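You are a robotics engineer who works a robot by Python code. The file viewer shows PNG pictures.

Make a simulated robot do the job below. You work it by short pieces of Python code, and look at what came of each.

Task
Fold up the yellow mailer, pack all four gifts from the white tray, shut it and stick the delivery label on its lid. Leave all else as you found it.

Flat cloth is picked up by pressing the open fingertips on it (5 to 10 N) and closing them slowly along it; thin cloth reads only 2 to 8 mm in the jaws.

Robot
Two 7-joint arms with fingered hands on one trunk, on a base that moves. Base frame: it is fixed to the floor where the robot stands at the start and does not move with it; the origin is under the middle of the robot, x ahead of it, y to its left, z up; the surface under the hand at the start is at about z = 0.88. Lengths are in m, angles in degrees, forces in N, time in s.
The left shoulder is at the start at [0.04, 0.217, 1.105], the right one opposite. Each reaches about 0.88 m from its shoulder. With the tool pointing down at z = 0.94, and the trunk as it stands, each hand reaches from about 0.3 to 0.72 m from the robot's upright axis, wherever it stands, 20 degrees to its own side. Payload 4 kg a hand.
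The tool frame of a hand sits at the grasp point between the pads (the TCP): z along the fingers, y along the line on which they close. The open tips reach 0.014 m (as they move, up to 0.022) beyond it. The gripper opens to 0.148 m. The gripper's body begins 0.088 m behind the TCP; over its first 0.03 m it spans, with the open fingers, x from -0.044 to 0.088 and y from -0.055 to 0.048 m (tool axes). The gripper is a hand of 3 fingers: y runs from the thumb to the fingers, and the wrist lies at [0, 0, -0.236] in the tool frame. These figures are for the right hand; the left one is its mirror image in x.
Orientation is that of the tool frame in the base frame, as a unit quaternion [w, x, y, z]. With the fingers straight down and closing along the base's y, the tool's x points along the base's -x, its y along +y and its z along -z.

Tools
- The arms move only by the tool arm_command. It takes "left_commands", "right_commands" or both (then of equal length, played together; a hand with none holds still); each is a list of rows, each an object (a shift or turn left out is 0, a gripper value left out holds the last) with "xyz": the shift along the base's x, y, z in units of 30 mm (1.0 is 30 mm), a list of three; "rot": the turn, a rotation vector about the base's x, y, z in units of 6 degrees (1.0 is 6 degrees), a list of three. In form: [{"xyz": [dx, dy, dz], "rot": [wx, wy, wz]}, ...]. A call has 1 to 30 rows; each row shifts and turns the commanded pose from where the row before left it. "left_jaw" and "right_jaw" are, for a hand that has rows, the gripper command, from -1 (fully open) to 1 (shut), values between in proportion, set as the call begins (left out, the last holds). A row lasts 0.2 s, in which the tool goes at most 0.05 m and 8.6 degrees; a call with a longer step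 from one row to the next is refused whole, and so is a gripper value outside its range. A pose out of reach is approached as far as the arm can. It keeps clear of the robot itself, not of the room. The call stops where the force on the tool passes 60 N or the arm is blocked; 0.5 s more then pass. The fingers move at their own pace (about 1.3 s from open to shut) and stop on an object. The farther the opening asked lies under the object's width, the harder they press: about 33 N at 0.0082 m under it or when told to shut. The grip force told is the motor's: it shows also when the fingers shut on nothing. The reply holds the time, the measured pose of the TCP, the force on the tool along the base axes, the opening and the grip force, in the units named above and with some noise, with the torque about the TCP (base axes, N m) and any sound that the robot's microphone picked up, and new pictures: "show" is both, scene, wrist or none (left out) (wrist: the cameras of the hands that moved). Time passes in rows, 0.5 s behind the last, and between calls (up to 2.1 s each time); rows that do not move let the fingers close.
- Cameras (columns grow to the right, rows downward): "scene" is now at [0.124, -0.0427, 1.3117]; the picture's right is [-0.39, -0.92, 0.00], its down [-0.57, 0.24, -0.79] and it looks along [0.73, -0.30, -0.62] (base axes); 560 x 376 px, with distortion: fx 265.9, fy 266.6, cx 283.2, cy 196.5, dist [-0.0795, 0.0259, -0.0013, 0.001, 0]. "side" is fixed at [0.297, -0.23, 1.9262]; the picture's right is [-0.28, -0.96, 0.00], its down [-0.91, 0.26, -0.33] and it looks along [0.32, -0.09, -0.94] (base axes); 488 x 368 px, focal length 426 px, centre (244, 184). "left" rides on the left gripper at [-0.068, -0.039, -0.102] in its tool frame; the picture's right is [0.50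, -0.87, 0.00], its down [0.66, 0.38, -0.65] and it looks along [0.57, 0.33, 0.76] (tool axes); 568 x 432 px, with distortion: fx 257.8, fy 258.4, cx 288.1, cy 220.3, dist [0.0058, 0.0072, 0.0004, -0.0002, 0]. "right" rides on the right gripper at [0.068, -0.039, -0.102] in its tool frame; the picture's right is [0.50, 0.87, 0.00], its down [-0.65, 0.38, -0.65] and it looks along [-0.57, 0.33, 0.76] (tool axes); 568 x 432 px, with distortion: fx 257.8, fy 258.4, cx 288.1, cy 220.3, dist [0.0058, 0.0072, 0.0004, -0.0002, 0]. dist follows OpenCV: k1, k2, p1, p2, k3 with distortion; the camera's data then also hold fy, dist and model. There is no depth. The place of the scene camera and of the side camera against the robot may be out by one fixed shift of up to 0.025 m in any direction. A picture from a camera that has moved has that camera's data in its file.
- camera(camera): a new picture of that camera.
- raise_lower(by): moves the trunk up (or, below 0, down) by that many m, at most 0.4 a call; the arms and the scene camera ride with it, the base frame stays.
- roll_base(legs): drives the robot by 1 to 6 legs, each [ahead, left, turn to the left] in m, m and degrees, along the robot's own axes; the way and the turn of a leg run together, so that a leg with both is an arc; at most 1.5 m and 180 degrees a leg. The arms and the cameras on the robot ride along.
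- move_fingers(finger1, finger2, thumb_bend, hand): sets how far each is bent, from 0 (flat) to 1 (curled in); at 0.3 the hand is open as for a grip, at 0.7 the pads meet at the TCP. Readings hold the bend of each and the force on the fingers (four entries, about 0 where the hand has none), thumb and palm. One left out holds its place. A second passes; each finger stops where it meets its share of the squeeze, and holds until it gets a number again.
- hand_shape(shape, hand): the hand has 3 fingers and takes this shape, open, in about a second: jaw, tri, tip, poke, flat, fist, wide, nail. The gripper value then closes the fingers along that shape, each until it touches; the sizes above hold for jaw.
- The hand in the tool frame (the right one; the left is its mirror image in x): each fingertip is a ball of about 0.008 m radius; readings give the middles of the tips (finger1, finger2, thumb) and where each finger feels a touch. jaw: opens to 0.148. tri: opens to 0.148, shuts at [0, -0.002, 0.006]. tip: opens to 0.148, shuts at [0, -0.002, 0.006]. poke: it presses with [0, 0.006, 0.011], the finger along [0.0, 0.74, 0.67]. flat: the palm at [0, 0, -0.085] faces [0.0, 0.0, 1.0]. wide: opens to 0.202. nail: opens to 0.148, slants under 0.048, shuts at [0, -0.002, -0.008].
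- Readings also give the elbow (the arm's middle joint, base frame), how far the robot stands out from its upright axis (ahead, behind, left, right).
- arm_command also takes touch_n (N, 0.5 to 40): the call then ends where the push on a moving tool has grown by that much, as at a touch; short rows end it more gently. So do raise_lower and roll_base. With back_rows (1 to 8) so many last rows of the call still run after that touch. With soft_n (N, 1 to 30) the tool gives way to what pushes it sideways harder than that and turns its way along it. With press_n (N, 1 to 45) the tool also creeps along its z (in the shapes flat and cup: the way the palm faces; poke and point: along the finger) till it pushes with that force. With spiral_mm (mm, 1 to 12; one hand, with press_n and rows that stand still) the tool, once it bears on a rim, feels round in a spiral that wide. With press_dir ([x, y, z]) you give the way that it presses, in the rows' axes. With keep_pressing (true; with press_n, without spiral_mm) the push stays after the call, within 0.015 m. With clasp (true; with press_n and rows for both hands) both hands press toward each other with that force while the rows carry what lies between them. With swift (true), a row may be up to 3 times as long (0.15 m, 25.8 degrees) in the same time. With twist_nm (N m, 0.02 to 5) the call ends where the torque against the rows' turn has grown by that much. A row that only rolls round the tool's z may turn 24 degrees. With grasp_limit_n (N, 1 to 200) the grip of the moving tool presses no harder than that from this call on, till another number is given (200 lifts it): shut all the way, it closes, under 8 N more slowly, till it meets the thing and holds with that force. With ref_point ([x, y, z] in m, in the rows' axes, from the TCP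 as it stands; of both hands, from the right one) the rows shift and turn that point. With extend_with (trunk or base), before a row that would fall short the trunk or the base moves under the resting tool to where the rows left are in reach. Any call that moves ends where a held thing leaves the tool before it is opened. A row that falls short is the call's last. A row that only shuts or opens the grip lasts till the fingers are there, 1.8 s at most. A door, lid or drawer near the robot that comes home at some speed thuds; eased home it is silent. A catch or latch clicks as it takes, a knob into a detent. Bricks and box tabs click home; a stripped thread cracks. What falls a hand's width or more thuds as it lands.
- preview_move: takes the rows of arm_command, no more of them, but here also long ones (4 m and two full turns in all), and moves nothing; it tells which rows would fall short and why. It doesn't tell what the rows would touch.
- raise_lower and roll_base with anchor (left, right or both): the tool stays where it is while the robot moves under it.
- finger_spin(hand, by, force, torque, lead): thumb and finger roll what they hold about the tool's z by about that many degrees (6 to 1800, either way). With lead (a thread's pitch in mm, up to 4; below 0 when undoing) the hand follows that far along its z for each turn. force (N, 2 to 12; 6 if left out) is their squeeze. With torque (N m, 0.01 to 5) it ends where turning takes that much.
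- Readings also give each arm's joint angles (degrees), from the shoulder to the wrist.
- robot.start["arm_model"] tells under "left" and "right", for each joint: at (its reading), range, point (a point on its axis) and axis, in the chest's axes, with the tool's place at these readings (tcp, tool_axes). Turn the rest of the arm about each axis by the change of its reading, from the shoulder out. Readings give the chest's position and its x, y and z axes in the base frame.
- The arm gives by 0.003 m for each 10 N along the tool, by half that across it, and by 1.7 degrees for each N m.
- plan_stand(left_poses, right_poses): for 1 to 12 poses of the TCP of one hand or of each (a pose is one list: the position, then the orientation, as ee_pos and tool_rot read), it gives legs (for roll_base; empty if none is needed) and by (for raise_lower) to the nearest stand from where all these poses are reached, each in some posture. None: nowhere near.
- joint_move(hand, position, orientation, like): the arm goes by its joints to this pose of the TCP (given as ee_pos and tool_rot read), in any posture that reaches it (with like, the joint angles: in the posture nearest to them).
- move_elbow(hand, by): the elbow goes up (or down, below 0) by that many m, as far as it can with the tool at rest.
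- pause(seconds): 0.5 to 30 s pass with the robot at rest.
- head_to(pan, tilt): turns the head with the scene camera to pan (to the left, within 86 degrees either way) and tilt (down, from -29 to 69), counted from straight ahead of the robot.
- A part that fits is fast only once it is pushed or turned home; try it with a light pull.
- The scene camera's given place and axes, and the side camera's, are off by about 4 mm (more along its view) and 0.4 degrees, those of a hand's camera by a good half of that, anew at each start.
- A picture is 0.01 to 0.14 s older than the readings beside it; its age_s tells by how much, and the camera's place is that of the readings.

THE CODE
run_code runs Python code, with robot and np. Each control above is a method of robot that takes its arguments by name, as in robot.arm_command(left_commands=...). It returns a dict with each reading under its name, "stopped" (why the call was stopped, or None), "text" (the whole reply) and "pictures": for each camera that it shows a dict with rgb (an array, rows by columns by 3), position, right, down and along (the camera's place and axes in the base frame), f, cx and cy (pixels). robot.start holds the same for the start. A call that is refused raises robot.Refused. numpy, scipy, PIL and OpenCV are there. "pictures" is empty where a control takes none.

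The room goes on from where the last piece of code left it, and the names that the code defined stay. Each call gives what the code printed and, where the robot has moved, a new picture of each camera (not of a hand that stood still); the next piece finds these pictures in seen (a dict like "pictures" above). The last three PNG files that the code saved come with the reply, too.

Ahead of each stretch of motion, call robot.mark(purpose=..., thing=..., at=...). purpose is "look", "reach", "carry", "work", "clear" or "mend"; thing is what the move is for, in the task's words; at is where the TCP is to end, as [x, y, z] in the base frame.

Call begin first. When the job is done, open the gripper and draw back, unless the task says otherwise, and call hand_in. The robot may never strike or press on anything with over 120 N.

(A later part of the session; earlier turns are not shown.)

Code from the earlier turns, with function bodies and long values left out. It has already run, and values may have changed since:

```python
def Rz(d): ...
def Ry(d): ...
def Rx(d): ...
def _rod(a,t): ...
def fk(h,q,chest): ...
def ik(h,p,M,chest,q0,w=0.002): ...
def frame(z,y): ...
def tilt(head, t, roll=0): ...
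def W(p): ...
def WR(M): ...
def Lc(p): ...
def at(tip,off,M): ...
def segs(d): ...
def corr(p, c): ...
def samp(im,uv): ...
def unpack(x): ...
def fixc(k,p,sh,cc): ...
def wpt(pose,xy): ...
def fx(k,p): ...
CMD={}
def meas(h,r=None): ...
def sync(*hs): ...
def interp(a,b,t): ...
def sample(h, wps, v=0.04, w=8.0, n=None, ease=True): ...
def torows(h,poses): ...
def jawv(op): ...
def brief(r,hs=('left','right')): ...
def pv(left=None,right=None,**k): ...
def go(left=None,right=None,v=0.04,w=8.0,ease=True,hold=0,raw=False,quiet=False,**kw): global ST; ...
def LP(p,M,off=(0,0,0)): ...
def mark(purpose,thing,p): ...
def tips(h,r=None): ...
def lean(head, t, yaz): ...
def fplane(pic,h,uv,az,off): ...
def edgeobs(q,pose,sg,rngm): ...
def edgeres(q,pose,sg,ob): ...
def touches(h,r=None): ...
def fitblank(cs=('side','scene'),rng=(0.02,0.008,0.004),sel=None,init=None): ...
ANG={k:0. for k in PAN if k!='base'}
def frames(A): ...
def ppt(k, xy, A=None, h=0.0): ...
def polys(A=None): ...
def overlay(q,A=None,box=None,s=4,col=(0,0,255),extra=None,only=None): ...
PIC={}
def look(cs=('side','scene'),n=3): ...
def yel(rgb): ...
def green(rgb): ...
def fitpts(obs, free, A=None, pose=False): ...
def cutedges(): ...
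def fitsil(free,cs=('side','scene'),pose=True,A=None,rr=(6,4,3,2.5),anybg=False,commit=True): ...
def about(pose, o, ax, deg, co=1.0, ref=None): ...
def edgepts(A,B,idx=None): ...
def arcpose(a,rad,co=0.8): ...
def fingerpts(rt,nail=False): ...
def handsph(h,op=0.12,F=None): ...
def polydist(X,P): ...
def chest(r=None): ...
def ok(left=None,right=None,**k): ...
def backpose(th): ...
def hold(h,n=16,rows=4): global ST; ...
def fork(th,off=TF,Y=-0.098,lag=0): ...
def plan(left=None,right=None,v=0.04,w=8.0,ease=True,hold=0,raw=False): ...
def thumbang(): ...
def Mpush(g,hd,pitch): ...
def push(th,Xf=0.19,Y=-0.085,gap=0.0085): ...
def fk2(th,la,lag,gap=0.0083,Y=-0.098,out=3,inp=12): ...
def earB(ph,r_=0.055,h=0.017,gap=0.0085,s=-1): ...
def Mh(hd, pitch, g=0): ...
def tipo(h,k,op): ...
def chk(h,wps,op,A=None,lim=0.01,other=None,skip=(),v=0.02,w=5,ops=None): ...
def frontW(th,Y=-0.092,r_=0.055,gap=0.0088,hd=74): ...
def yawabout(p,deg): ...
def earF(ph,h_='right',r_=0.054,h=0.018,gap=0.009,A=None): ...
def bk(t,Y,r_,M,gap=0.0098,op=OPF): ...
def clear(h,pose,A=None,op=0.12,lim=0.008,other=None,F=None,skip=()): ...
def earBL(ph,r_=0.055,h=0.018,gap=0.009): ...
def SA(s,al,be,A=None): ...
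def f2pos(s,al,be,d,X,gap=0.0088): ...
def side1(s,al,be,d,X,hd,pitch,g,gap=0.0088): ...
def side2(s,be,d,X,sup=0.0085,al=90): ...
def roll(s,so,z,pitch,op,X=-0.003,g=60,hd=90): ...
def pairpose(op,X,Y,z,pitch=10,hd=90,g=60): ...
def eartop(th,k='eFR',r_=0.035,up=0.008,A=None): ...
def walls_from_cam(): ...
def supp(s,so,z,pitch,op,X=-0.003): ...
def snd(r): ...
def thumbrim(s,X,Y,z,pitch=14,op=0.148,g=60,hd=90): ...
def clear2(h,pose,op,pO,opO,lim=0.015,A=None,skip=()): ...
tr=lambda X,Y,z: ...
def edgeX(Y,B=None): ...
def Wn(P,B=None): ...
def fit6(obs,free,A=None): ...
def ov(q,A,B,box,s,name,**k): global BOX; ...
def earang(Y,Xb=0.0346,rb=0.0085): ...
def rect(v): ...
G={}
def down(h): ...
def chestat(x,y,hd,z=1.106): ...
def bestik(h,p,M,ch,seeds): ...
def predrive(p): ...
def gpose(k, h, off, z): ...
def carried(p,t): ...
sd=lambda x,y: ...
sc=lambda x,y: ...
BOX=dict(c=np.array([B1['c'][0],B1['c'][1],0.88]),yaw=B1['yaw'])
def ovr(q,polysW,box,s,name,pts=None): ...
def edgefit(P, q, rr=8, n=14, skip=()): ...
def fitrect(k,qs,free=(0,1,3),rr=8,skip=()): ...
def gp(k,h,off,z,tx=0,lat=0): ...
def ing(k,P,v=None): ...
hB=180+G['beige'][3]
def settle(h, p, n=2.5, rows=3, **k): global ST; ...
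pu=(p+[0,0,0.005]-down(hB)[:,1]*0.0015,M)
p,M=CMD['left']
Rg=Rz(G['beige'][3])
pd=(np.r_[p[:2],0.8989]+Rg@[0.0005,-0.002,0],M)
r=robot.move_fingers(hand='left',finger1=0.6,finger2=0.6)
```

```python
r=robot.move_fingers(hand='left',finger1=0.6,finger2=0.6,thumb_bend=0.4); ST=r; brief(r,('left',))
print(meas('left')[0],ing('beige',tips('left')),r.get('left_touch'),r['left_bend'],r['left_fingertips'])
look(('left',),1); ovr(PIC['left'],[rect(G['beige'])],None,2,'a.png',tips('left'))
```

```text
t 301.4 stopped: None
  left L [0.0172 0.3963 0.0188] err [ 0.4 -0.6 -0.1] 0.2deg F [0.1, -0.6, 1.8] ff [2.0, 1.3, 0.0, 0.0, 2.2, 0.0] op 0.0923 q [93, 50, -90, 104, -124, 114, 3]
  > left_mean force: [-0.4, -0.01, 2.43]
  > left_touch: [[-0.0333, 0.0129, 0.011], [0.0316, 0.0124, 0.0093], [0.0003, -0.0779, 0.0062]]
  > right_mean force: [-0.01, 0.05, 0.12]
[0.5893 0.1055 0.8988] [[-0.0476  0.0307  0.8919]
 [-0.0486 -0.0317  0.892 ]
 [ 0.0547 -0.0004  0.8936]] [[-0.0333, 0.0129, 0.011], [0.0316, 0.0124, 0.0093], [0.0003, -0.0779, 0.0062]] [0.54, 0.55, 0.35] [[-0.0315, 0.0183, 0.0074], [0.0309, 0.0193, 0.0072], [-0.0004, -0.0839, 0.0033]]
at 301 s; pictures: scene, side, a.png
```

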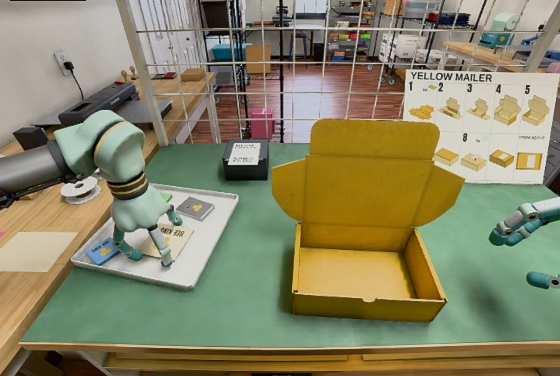

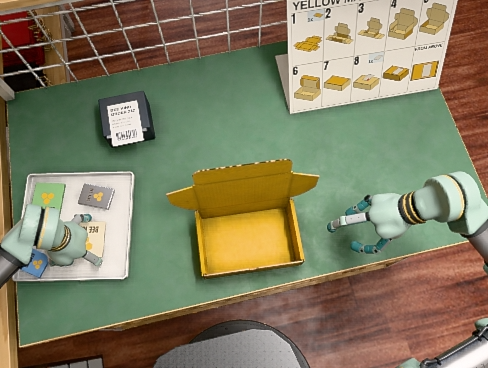

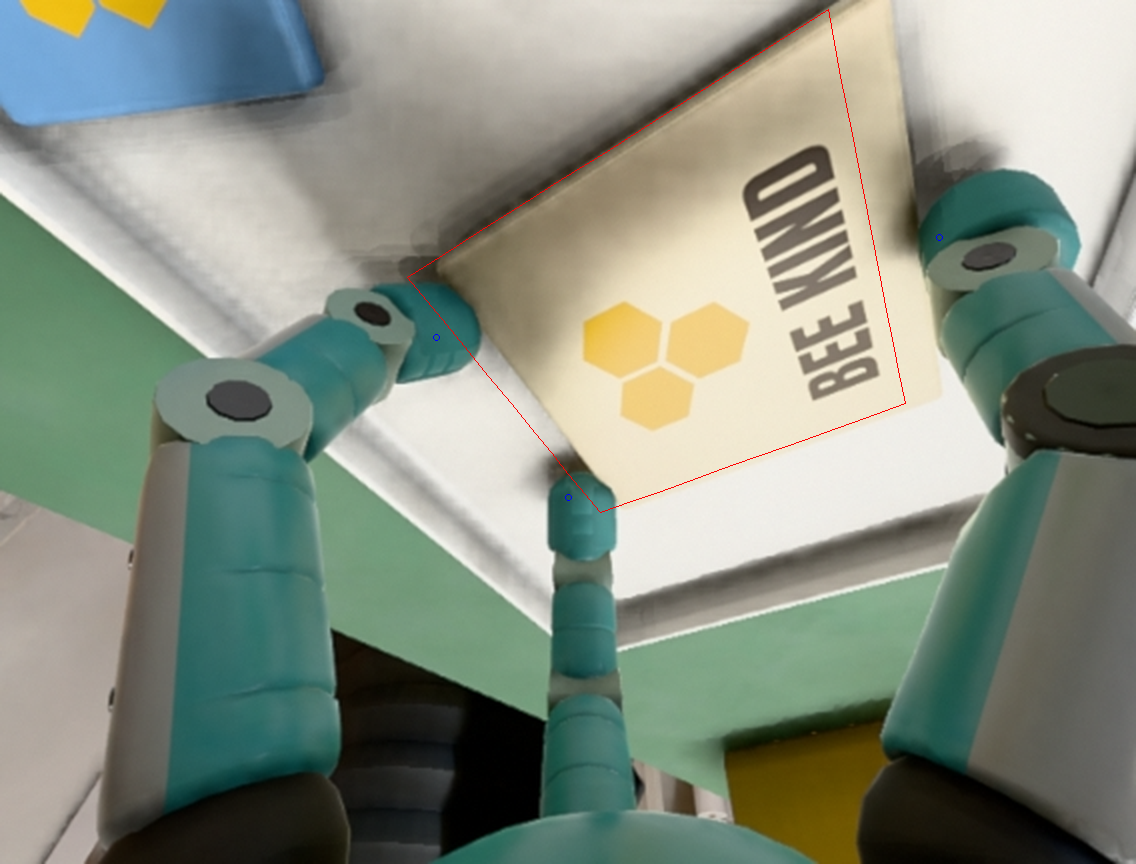

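```python
p,M=CMD['left']; pu=(p+[0,0,0.025],M)
mark('carry','beige gift',pu[0])
r=go(left=[(p+[0,0,z],M) for z in (0.001,0.004,0.01,0.018,0.025)],raw=True,quiet=True); brief(r,('left',))
print(meas('left')[0],ing('beige',tips('left')),r.get('left_touch'),r['left_bend'],r['left_fingertips'])
look(('left','scene'),1); ovr(PIC['left'],[rect(G['beige'])],None,2,'a.png',tips('left')); ovr(PIC['scene'],[rect(G['beige'])],(60,170,250,300),5,'b.png',tips('left'))
```

```text
t 302.7 stopped: stopped in row 5 (left hand): the held thing left the tool; the commanded pose is now the measured one
  left L [0.017  0.3978 0.027 ] err [  0.5   0.9 -16.9] 0.0deg F [0.2, -0.3, 0.2] ff [0.1, 0.0, 0.0, 0.1, 0.0, 0.0] op 0.0877 q [94, 50, -90, 103, -124, 115, 3]
  right L [-0.0246 -0.2144  0.1381] err [ 0.8 -0.4 -1.1] 0.2deg F [0.3, -0.1, 0.5] ff [0.0, 0.0, 0.0, 0.0, 0.1, 0.0] op 0.0633 q [85, 82, -63, 113, -89, 104, 42]
  > left joints allow a turn about the tool's z of: [180.0, -190.0]
  > stopped in row 5 (left hand): the held thing left the tool; the commanded pose is now the measured one
t 302.7 stopped: stopped in row 5 (left hand): the held thing left the tool; the commanded pose is now the measured one
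  left L [0.017  0.3978 0.027 ] err [0. 0. 0.] 0.0deg F [0.2, -0.3, 0.2] ff [0.1, 0.0, 0.0, 0.1, 0.0, 0.0] op 0.0877 q [94, 50, -90, 103, -124, 115, 3]
  > left joints allow a turn about the tool's z of: [180.0, -190.0]
  > stopped in row 5 (left hand): the held thing left the tool; the commanded pose is now the measured one
[0.5894 0.107  0.907 ] [[-0.0466  0.0319  0.901 ]
 [-0.0448 -0.0269  0.9012]
 [ 0.0517  0.0008  0.9023]] None [0.55, 0.57, 0.36] [[-0.0312, 0.017, 0.0064], [0.0276, 0.0152, 0.0062], [-0.0002, -0.0812, 0.0028]]
at 303 s; pictures: scene, left, side, a.png, b.png
```

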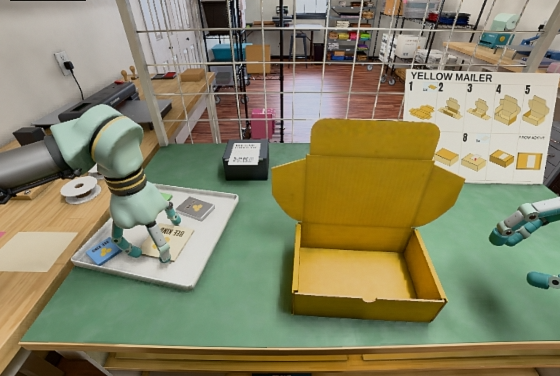

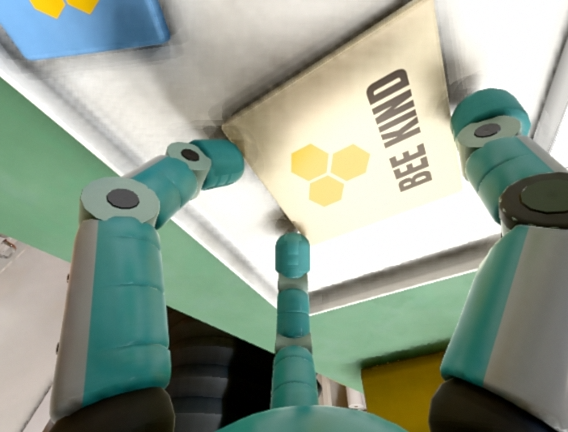

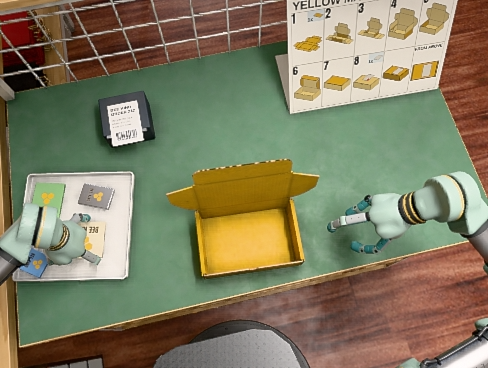

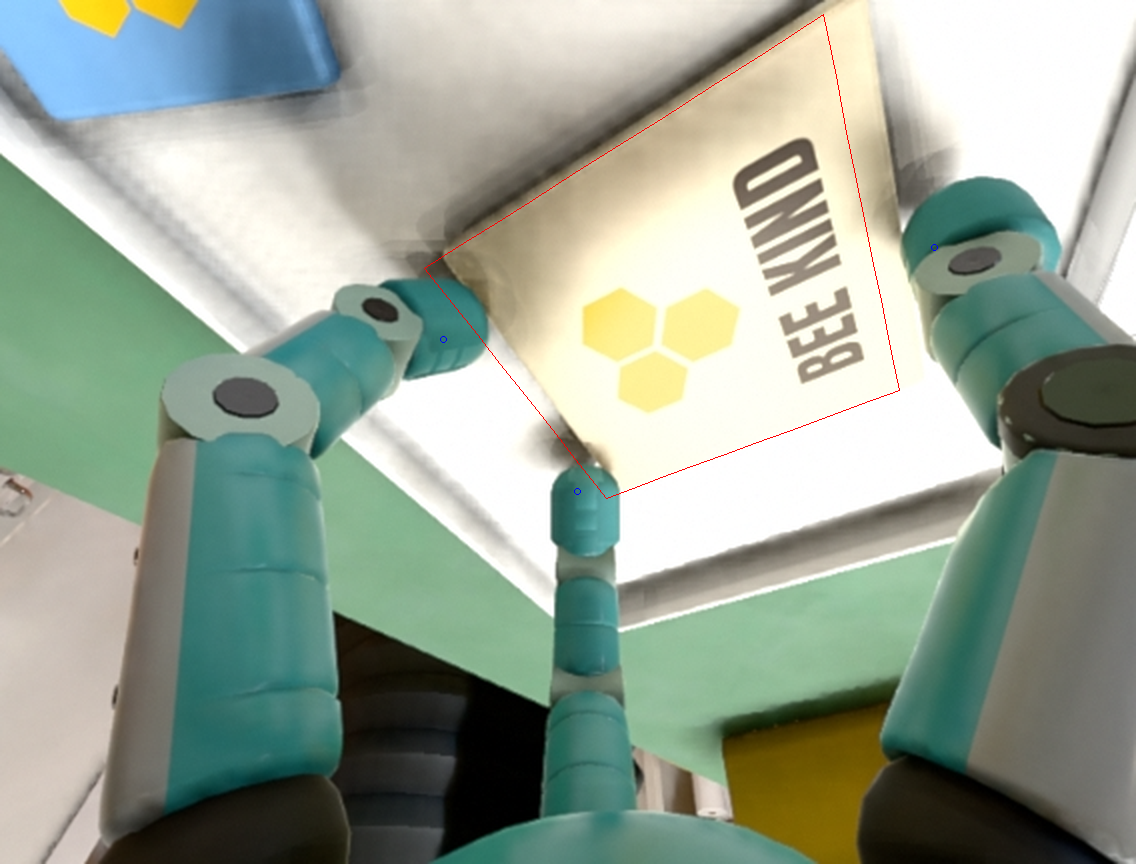

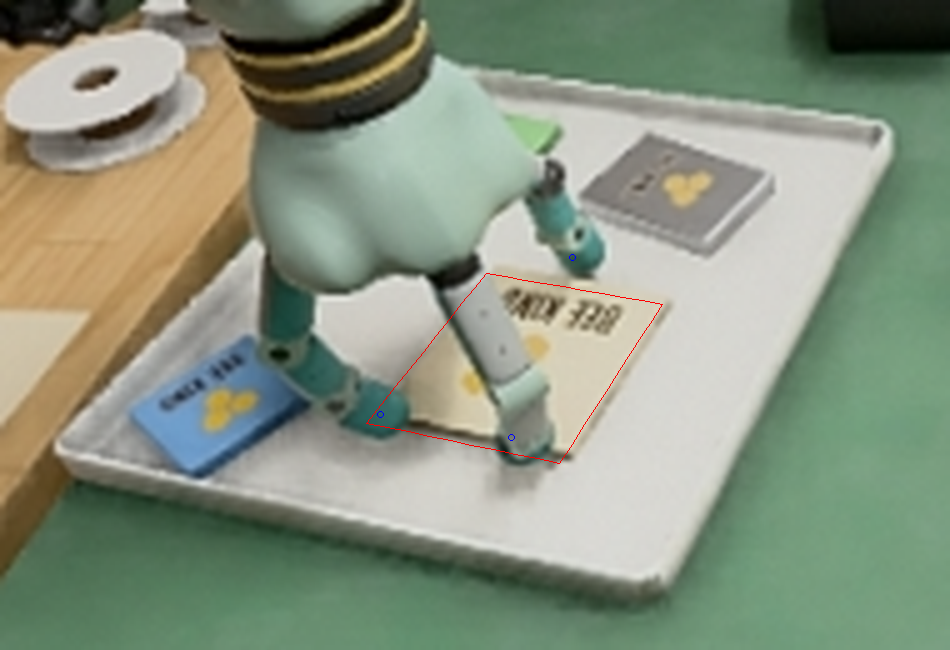

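```python
look(('left',),3); G['beige'][:2]+=Rz(-15.5)[:2,0]*0.006; G['beige'][2]=0.889
G['beige']=fitrect('beige',[PIC['left']],skip=(2,),rr=6)
ovr(PIC['left'],[rect(G['beige'])],(180,0,500,280),3,'a.png',tips('left'))
hB=225+G['beige'][3]; p=gp('beige',hB,-0.0096,0.909); ok(left=[p])
Tr=lambda P:((np.array(P)-[G['tray'][0],G['tray'][1],0])@Rz(G['tray'][3])).round(3)
print(Tr([p[0]+p[1]@tipo('left',k,0.12) for k in ('f1','f2','th')]))
```

```text
beige [  0.6237   0.0966   0.889  -16.0909   0.089    0.0893] d [ 0.4 -0.3  0.  -0.6  0.   0. ] [[14, 14, 0, 14]] med 0.97
preview 7 rows: every row is in reach
left fingertips at the last pose, as now bent (base frame): [[0.602, 0.12, 0.902], [0.631, 0.068, 0.903], [0.703, 0.139, 0.905]]
[[-0.095  0.001  0.903]
 [-0.014 -0.084  0.903]
 [ 0.019  0.029  0.903]]
at 303 s; pictures: scene, side, a.png
```

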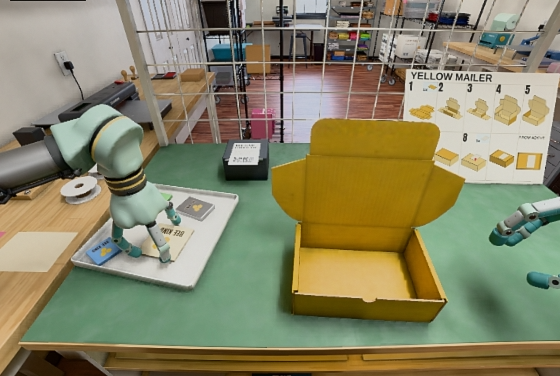

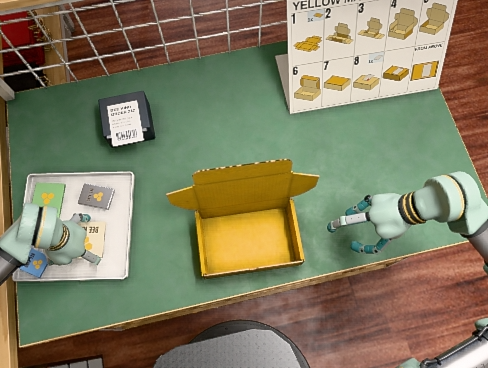

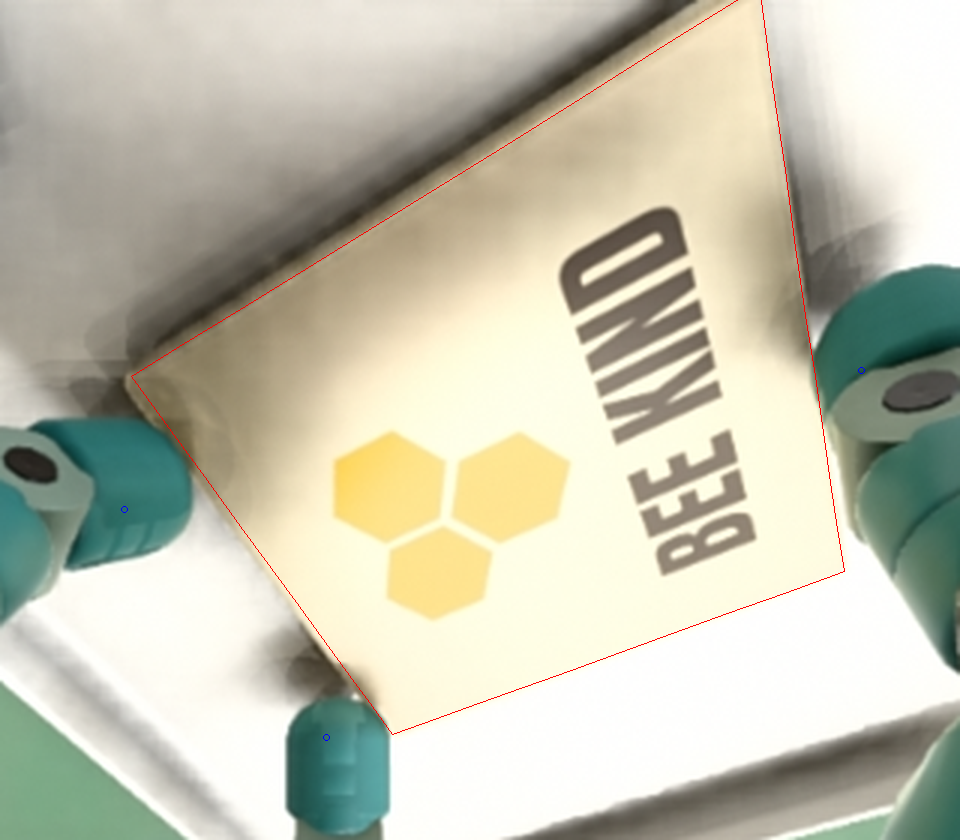

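```python
_fx0=fx
def fx(k,p):
    q=_fx0(k,p)
    if k=='left': q['position']=q['position']-0.0014*np.array(q['right'])+0.0007*np.array(q['down'])
    return q
G['beige'][:2]+=[-0.0014,0.0005]
hB=225+G['beige'][3]; p=gp('beige',hB,-0.0096,0.909)
mark('mend','beige gift in the white tray',p[0])
r=go(left=[p],w=8,hold=1,left_jaw=jawv(0.12),grasp_limit_n=6,quiet=True); brief(r,('left',))
look(('left','side','scene'),4)
v=fitrect('beige',[PIC['left']],rr=6)
pm,Mm=meas('left'); print('corners in tool',((rect(v)-pm)@Mm).round(4),r['left_fingertips'])
ovr(PIC['left'],[rect(v)],None,2,'a.png',tips('left')); ovr(PIC['scene'],[rect(v)],(90,190,230,280),7,'b.png',tips('left'))
```

```text
t 304.8 stopped: None
  left L [0.059  0.3982 0.0301] err [ 0.2 -1.3  1.1] 0.1deg F [0.0, -0.5, -0.5] ff [0.0, 0.0, 0.0, 0.0, 0.0, 0.0] op 0.1186 q [91, 46, -84, 94, -129, 119, 40]
  > left joints allow a turn about the tool's z of: [220.0, -150.0]
beige [  0.6215   0.0968   0.889  -15.8813   0.089    0.0893] d [-0.9 -0.4  0.   0.2  0.   0. ] [[14, 14, 14, 13]] med 0.58
corners in tool [[-0.0016 -0.053   0.021 ]
 [ 0.0617  0.01    0.0212]
 [-0.0011  0.0731  0.0212]
 [-0.0644  0.0101  0.0211]] [[-0.0591, 0.0342, 0.0058], [0.0595, 0.0336, 0.0058], [-0.0002, -0.0672, 0.0058]]
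at 305 s; pictures: scene, left, side, a.png, b.png
```

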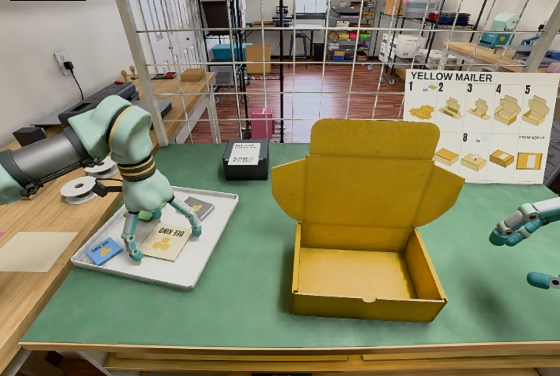

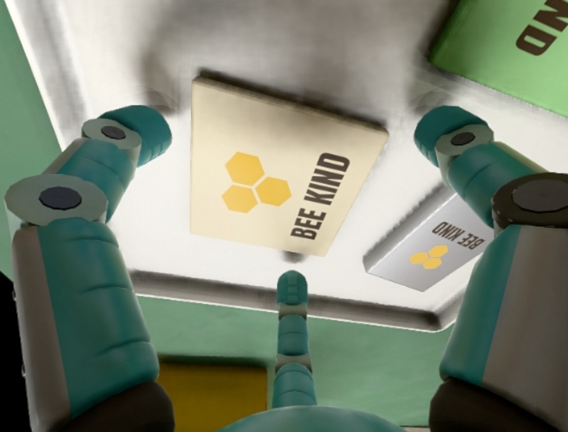

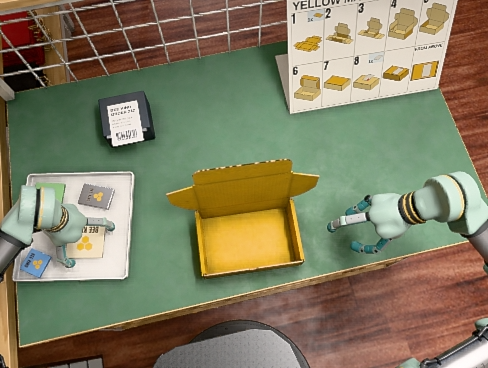

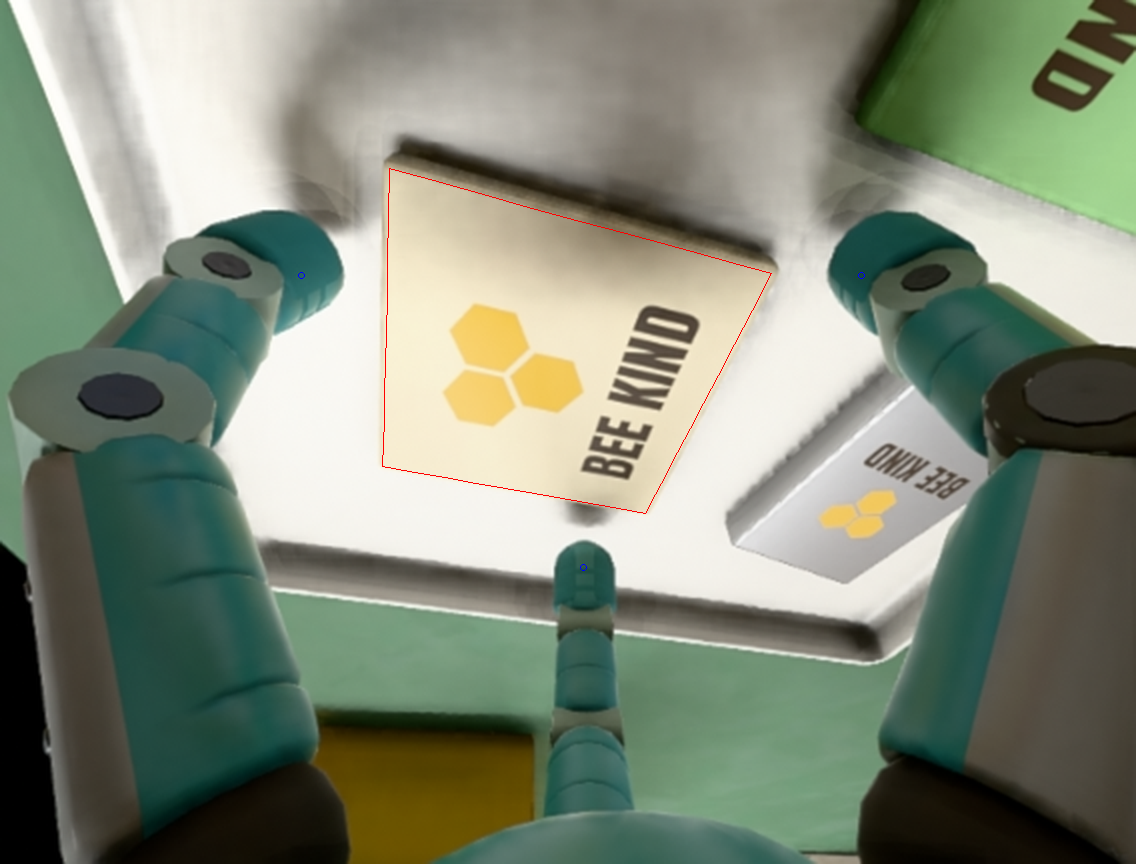

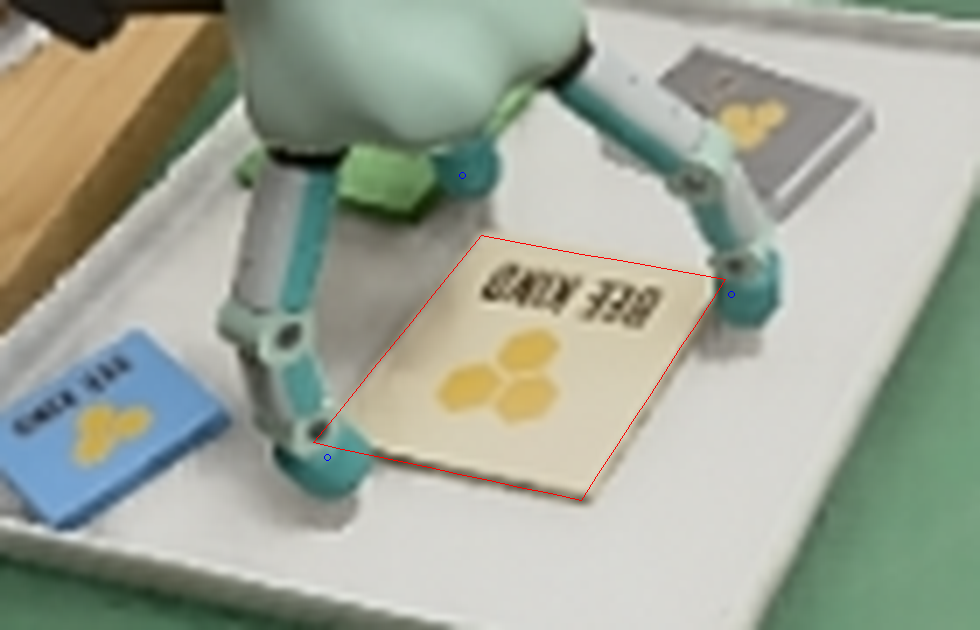

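```python
G['beige']=v
def rows1(h,d): return [dict(xyz=(np.array(d)/0.03).tolist())]
d=Mm@np.array([-0.0014,0.0003,0]); d[2]=-0.006
r=robot.arm_command(left_commands=rows1('left',d)+[{}]*3,press_n=3,press_dir=[0,0,-1]); ST=r; brief(r,('left',)); print(meas('left')[0],tips('left')[:,2])
r=robot.arm_command(left_commands=[{}]*6,press_n=3,press_dir=[0,0,-1],left_jaw=1,grasp_limit_n=6); ST=r; sync('left'); brief(r,('left',))
print(meas('left')[0],tips('left')[:,2],r.get('left_touch'),r['left_bend'],r['left_fingertips'])
look(('left',),1); ovr(PIC['left'],[rect(G['beige'])],None,2,'a.png',tips('left'))
```

```text
t 306.1 stopped: None
  left L [0.0573 0.3988 0.0187] err [ -1.4  -0.5 -10.3] 0.1deg F [0.5, -0.5, 0.5] ff [0.6, 0.2, 0.0, 0.1, 0.0, 0.0] op 0.1186 q [89, 46, -84, 94, -130, 118, 41]
  > left_mean force: [-0.09, -0.06, 0.1]
  > left_touch: [[-0.0629, 0.0351, 0.014], -, -]
  > right_mean force: [-0.04, 0.23, -0.3]
  > left joints allow a turn about the tool's z of: [220.0, -150.0]
[0.6293 0.1013 0.8987] [0.8929 0.893  0.8928]
t 308.1 stopped: None
  left L [0.0569 0.3985 0.019 ] err [0. 0. 0.] 0.0deg F [0.1, -0.2, 2.8] ff [6.4, 6.1, 0.0, 0.0, 5.5, 0.0] op 0.1023 q [89, 46, -84, 94, -129, 118, 41]
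  > left_mean force: [-0.51, 0.25, 3.29]
  > left_touch: [[-0.0489, 0.0268, 0.0077], [0.0477, 0.0258, 0.0091], [-0.0016, -0.0553, 0.0056]]
  > right_mean force: [-0.15, 0.06, 0.02]
  > left joints allow a turn about the tool's z of: [220.0, -150.0]
[0.6289 0.1011 0.899 ] [0.8938 0.8933 0.8927] [[-0.0489, 0.0268, 0.0077], [0.0477, 0.0258, 0.0091], [-0.0016, -0.0553, 0.0056]] [0.42, 0.43, 0.42] [[-0.0506, 0.0304, 0.0052], [0.0503, 0.0285, 0.0059], [-0.0005, -0.0607, 0.0061]]
at 308 s; pictures: scene, left, side, a.png
```

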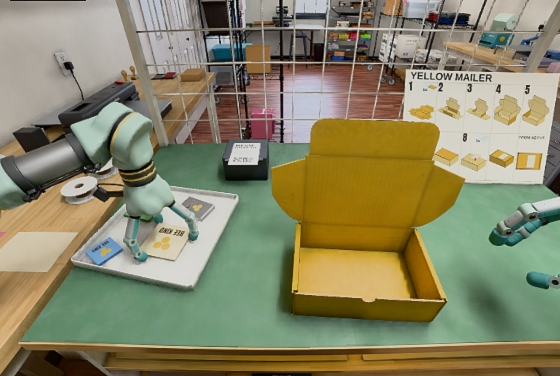

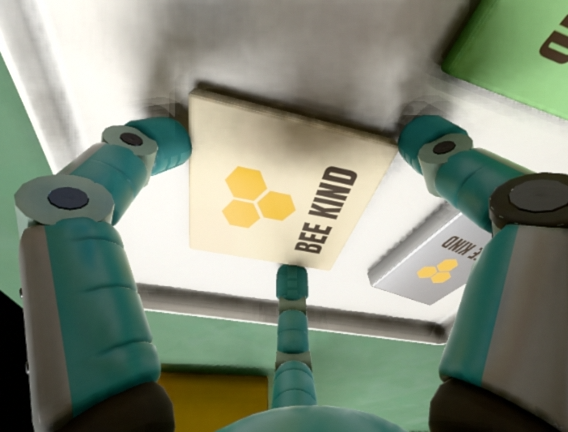

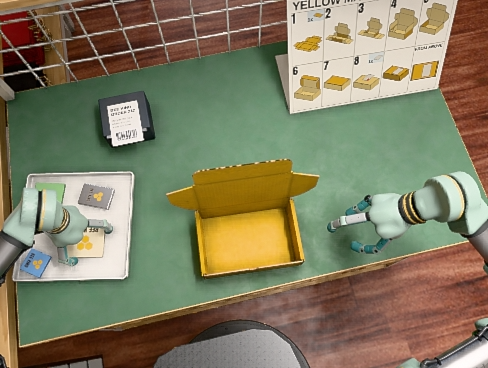

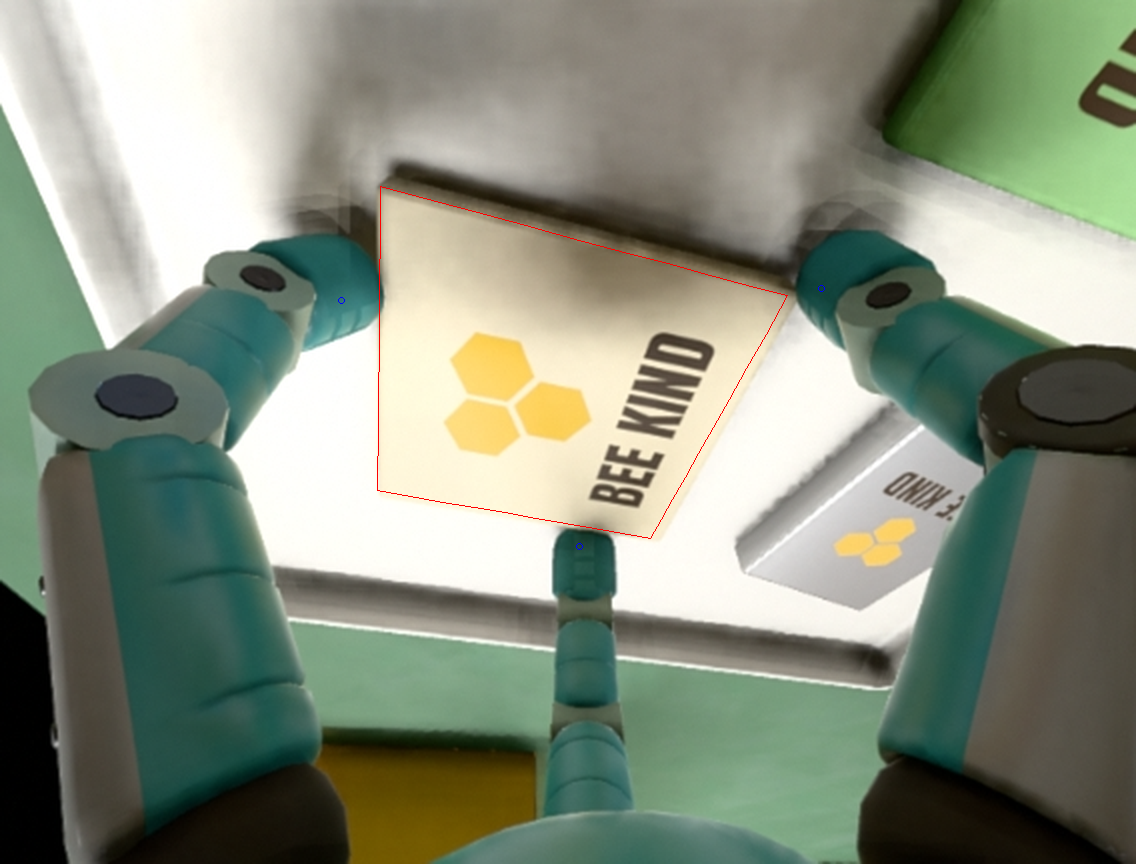

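```python
p,M=CMD['left']
mark('carry','beige gift',p+[0,0,0.03])
r=go(left=[(p+[0,0,z],M) for z in (0.006,0.014,0.022,0.03)],raw=True,quiet=True); brief(r,('left',))
print(meas('left')[0],tips('left')[:,2],r.get('left_touch'),r['left_bend'],r['left_fingertips'])
look(('left','scene'),1); ovr(PIC['left'],[rect(G['beige'])],None,2,'a.png',tips('left')); ovr(PIC['scene'],[rect(G['beige'])],(90,180,230,280),7,'b.png',tips('left'))
```

```text
t 309.5 stopped: None
  left L [0.0581 0.3995 0.0483] err [ 1.3  0.8 -0.7] 0.1deg F [-0.2, -0.2, -0.9] ff [5.5, 4.3, 0.0, 0.1, 6.1, 0.0] op 0.1017 q [93, 46, -84, 94, -128, 121, 39]
  > left_touch: [[-0.0482, 0.0254, 0.0071], [0.046, 0.025, 0.0072], [-0.0014, -0.0557, 0.0068]]
  > left joints allow a turn about the tool's z of: [220.0, -150.0]
[0.6302 0.1019 0.9283] [0.9223 0.9228 0.9221] [[-0.0482, 0.0254, 0.0071], [0.046, 0.025, 0.0072], [-0.0014, -0.0557, 0.0068]] [0.42, 0.43, 0.42] [[-0.0519, 0.0287, 0.006], [0.0502, 0.0288, 0.0056], [-0.0005, -0.0607, 0.0061]]
at 309 s; pictures: scene, left, side, a.png, b.png
```

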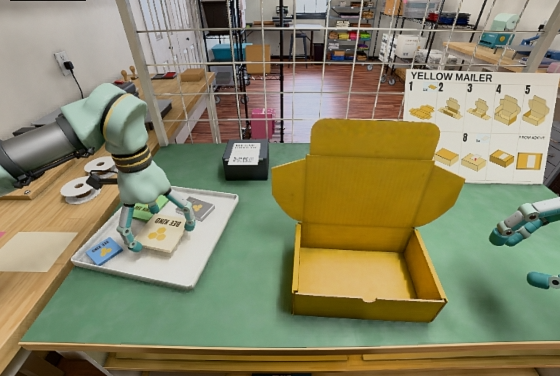

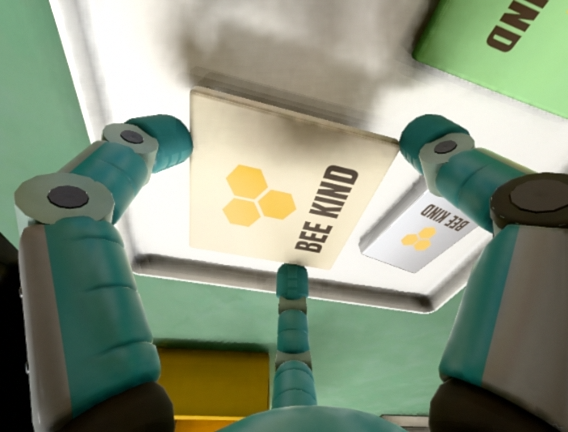

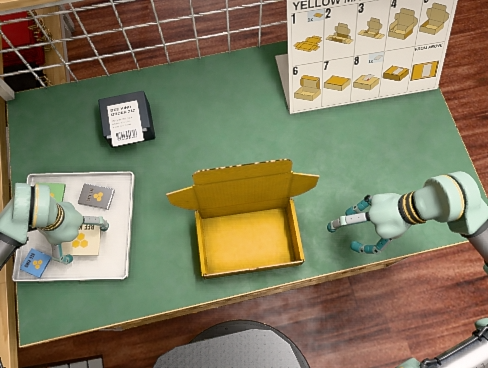

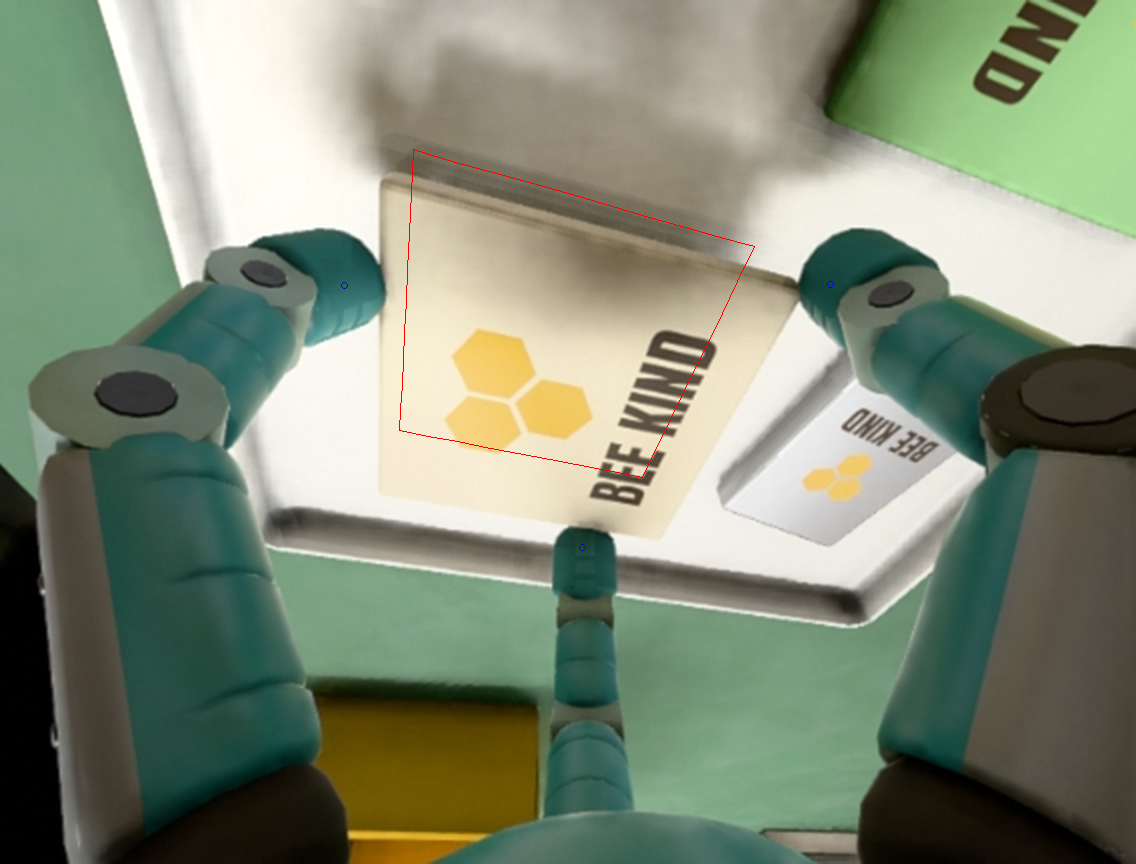

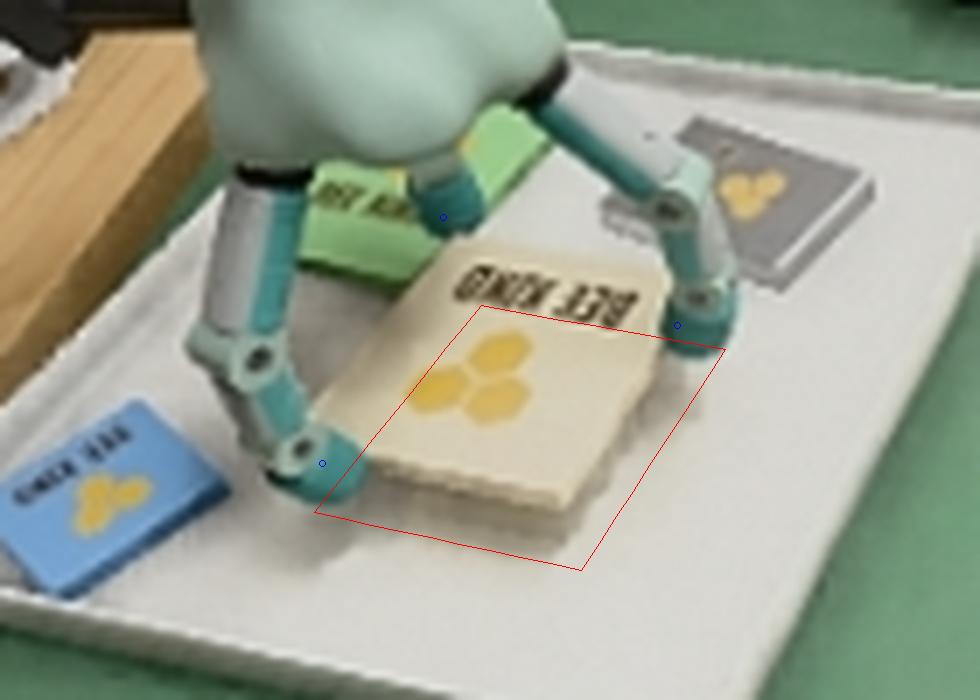

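```python
look(('side','scene'),4)
sd=lambda x,y:np.array([150+x/5-0.5,140+y/5-0.5])
fitsil(['lid','dustR','dustL','front','back'],rr=(4,3,2.5,2)); print(BOX)
overlay(PIC['side'],None,(150,140,370,290),5).save('a.png'); overlay(PIC['scene'],None,(260,110,480,335),4.5).save('b.png')
```

```text
{'lid': '-0.4±0.9', 'dustR': '6.9±1.0', 'dustL': '1.7±1.1', 'front': '85.7±0.4', 'back': '85.2±0.7', 'dx': '-1.7±0.2', 'dy': '-3.2±0.2', 'dyaw': '1.6±0.1'} [('side', 256), ('scene', 171)] rms 0.57
{'c': array([ 0.5055, -0.2858,  0.88  ]), 'yaw': np.float64(-7.872111839951178)}
at 309 s; pictures: a.png, b.png
```

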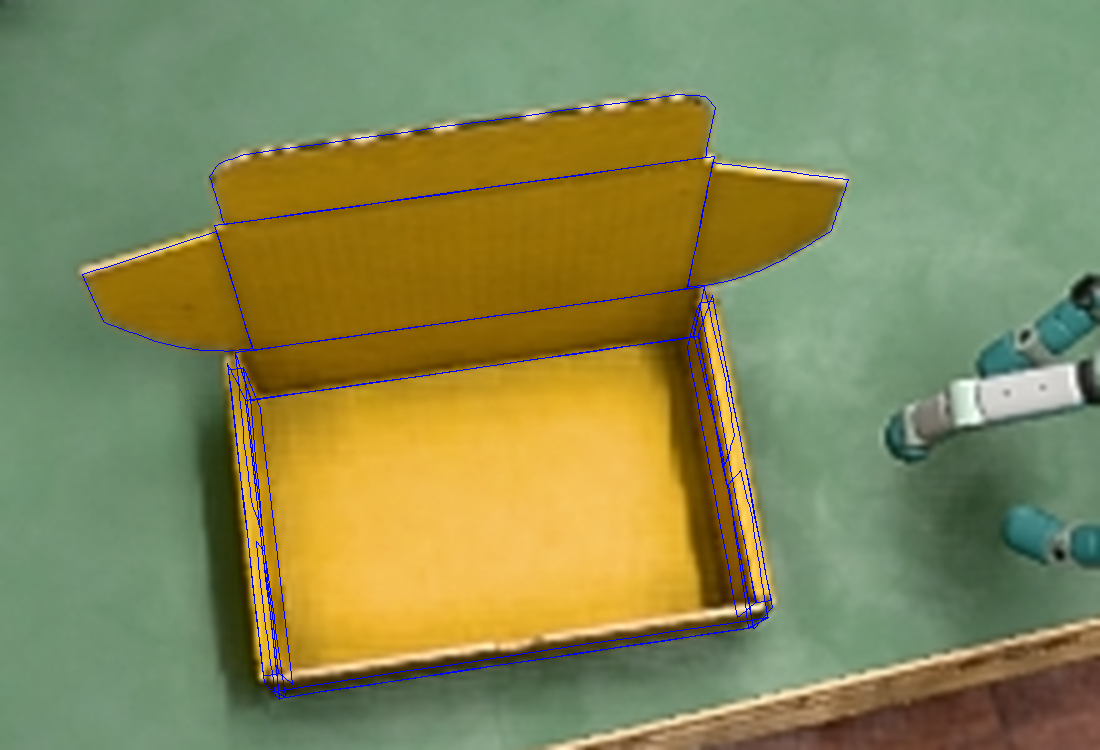

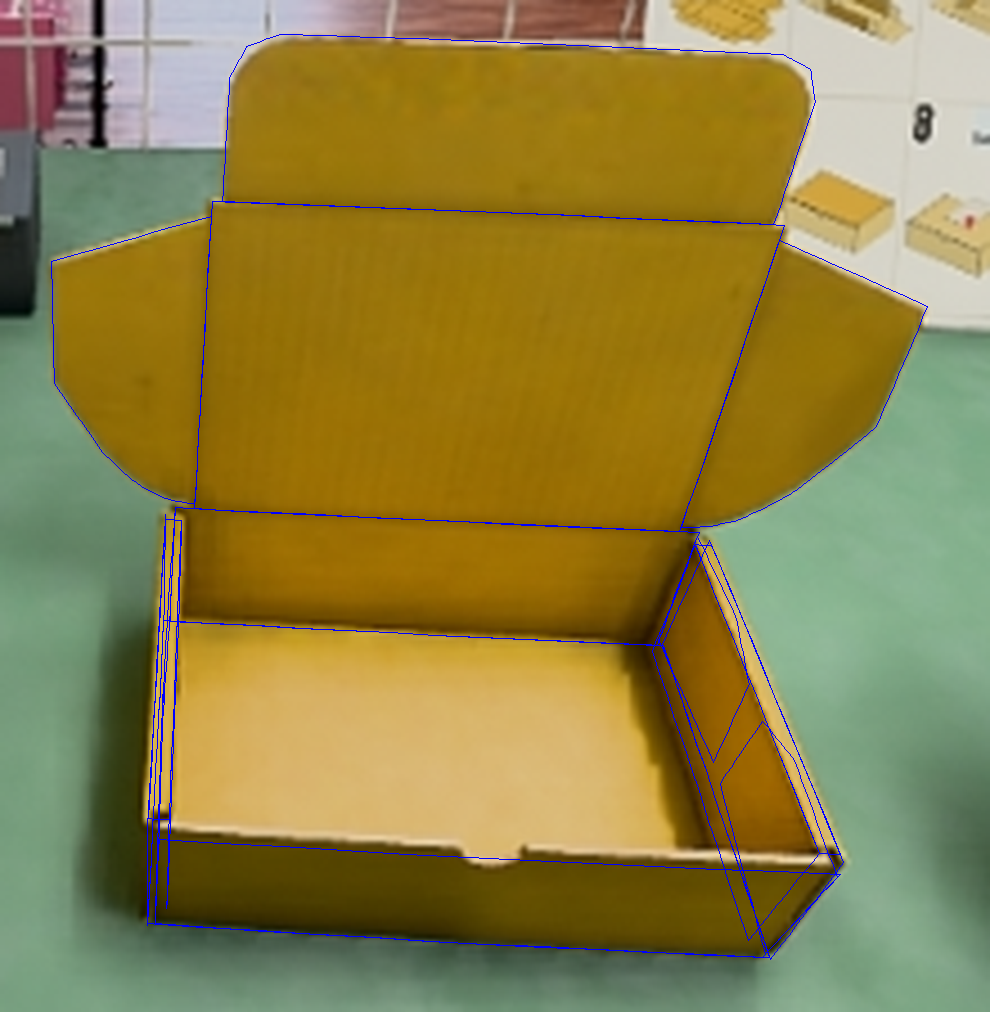

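```python
ANG.update(front=89.3,back=87.3,lid=-3); fitsil(['lid','dustR','dustL'],rr=(3,2.5,2)); print(BOX)
def boxpose(X,Y,z,h,ct=(0,0,0)):
    # hand down, tool y at box heading h, so that tool point ct lands on box (X,Y); z = TCP height
    M=down(BOX['yaw']+h); p=W((X,Y,0))-M@np.array(ct,float); p[2]=z; return p,M
p0,M0=CMD['left']; ctB=(0,0.0105,0)
c1=(np.r_[p0[:2]+[-0.02,-0.03],0.965],interp((p0,M0),boxpose(0,0,0,225),0.1)[1])
c2=boxpose(-0.008,0.19,0.99,223,ctB); c3=boxpose(0,0.03,0.99,225,ctB); c4=boxpose(0.003,0,0.965,225,ctB); c5=boxpose(0.003,0,0.903,225,ctB)
chk('left',[c1,c2,c3,c4,c5],0.102,ANG,lim=0.015,skip=('base',)); ok(left=[c1,c2,c3,c4,c5])
```

```text
{'lid': '-3.3±0.1', 'dustR': '4.6±0.7', 'dustL': '-0.9±0.9', 'dx': '-0.4±0.2', 'dy': '-0.8±0.2', 'dyaw': '0.2±0.1'} [('side', 254), ('scene', 172)] rms 0.67
{'c': array([ 0.5052, -0.2866,  0.88  ]), 'yaw': np.float64(-7.68290559340371)}
left 25 steps; near: {'thm-back': (14, 23), 'thd-back': (13, 24), 'thT-back': (14, 24), 'thm-lid': (15, 23), 'f1d-table': (13, 24), 'f1T-table': (10, 24), 'f2d-table': (13, 24), 'f2T-table': (10, 24), 'thd-table': (13, 24), 'thT-table': (10, 24)}
preview 14 rows: every row is in reach
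left fingertips at the last pose, as now bent (base frame): [[0.463, -0.256, 0.895], [0.524, -0.337, 0.895], [0.566, -0.242, 0.895]]
at 309 s; pictures: scene, side
```

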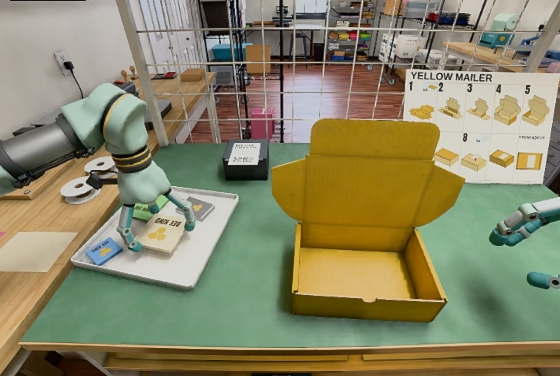

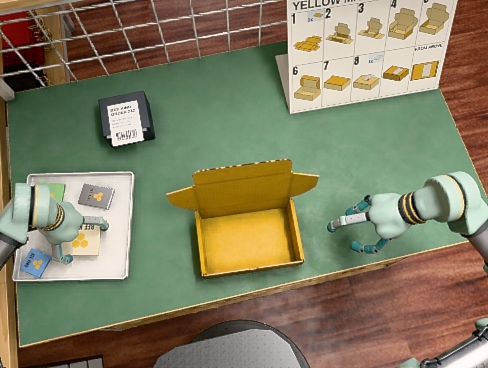

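```python
c6=boxpose(0.003,0,0.8965,225,ctB)
mark('carry','beige gift into the yellow mailer',c6[0])
LL=sample('left',[c1,c2,c3,c4,boxpose(0.003,0,0.925,225,ctB)],v=0.032)+[boxpose(0.003,0,0.911,225,ctB),c5]
r=go(left=LL,raw=True,quiet=True); brief(r,('left',))
if not r['stopped']:
    r=go(left=[c6],v=0.004,ease=False,touch_n=2.5,quiet=True); brief(r,('left',))
print(Lc(tips('left')).round(4))
look(('left',),1); overlay(PIC['left'],None,None,2,only=['base','front','back','innL','innR']).save('a.png')
```

```text
t 314.2 stopped: None
  left L [0.0101 0.0083 0.021 ] err [-0.2  0.9 -2. ] 0.4deg F [0.8, 0.9, -0.9] ff [5.1, 3.9, 0.0, 0.1, 6.5, 0.0] op 0.1012 q [87, -4, -80, 87, -138, 124, 87]
  > left_touch: [[-0.048, 0.0236, 0.0073], [0.0468, 0.0239, 0.0075], [-0.0009, -0.0565, 0.0072]]
  > left joints allow a turn about the tool's z of: [270.0, -100.0]
t 315.3 stopped: stopped in row 2 (left hand): the force on the tool changed by as much as was asked; the commanded pose now lies on the row's line, as far along as the tool got
  left L [0.011  0.0082 0.0185] err [0.7 0.7 2. ] 0.3deg F [0.9, -0.6, 0.3] ff [5.2, 4.5, 0.0, 0.0, 6.5, 0.1] op 0.1009 q [86, -4, -80, 87, -138, 124, 87]
  right L [-0.0296 -0.2098  0.1378] err [ 0.9 -0.9 -1.4] 0.3deg F [0.2, 0.1, 0.0] ff [0.1, 0.0, 0.0, 0.0, 0.0, 0.0] op 0.0633 q [84, 82, -62, 113, -89, 104, 42]
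  > left_touch: [[-0.0483, 0.0239, 0.0067], [0.0461, 0.0238, 0.0071], [-0.0008, -0.057, 0.0069]]
  > left joints allow a turn about the tool's z of: [270.0, -100.0]
  > stopped in row 2 (left hand): the force on the tool changed by as much as was asked; the commanded pose now lies on the row's line, as far along as the tool got
t 315.3 stopped: stopped in row 2 (left hand): the force on the tool changed by as much as was asked; the commanded pose now lies on the row's line, as far along as the tool got
  left L [0.011  0.0082 0.0185] err [0. 0. 0.] 0.0deg F [0.9, -0.6, 0.3] ff [5.2, 4.5, 0.0, 0.0, 6.5, 0.1] op 0.1009 q [86, -4, -80, 87, -138, 124, 87]
  > left_touch: [[-0.0483, 0.0239, 0.0067], [0.0461, 0.0238, 0.0071], [-0.0008, -0.057, 0.0069]]
  > left joints allow a turn about the tool's z of: [270.0, -100.0]
  > stopped in row 2 (left hand): the force on the tool changed by as much as was asked; the commanded pose now lies on the row's line, as far along as the tool got
[[-0.046   0.0251  0.0118]
 [ 0.0272 -0.047   0.0113]
 [ 0.0556  0.0517  0.0139]]
at 315 s; pictures: scene, left, side, a.png
```

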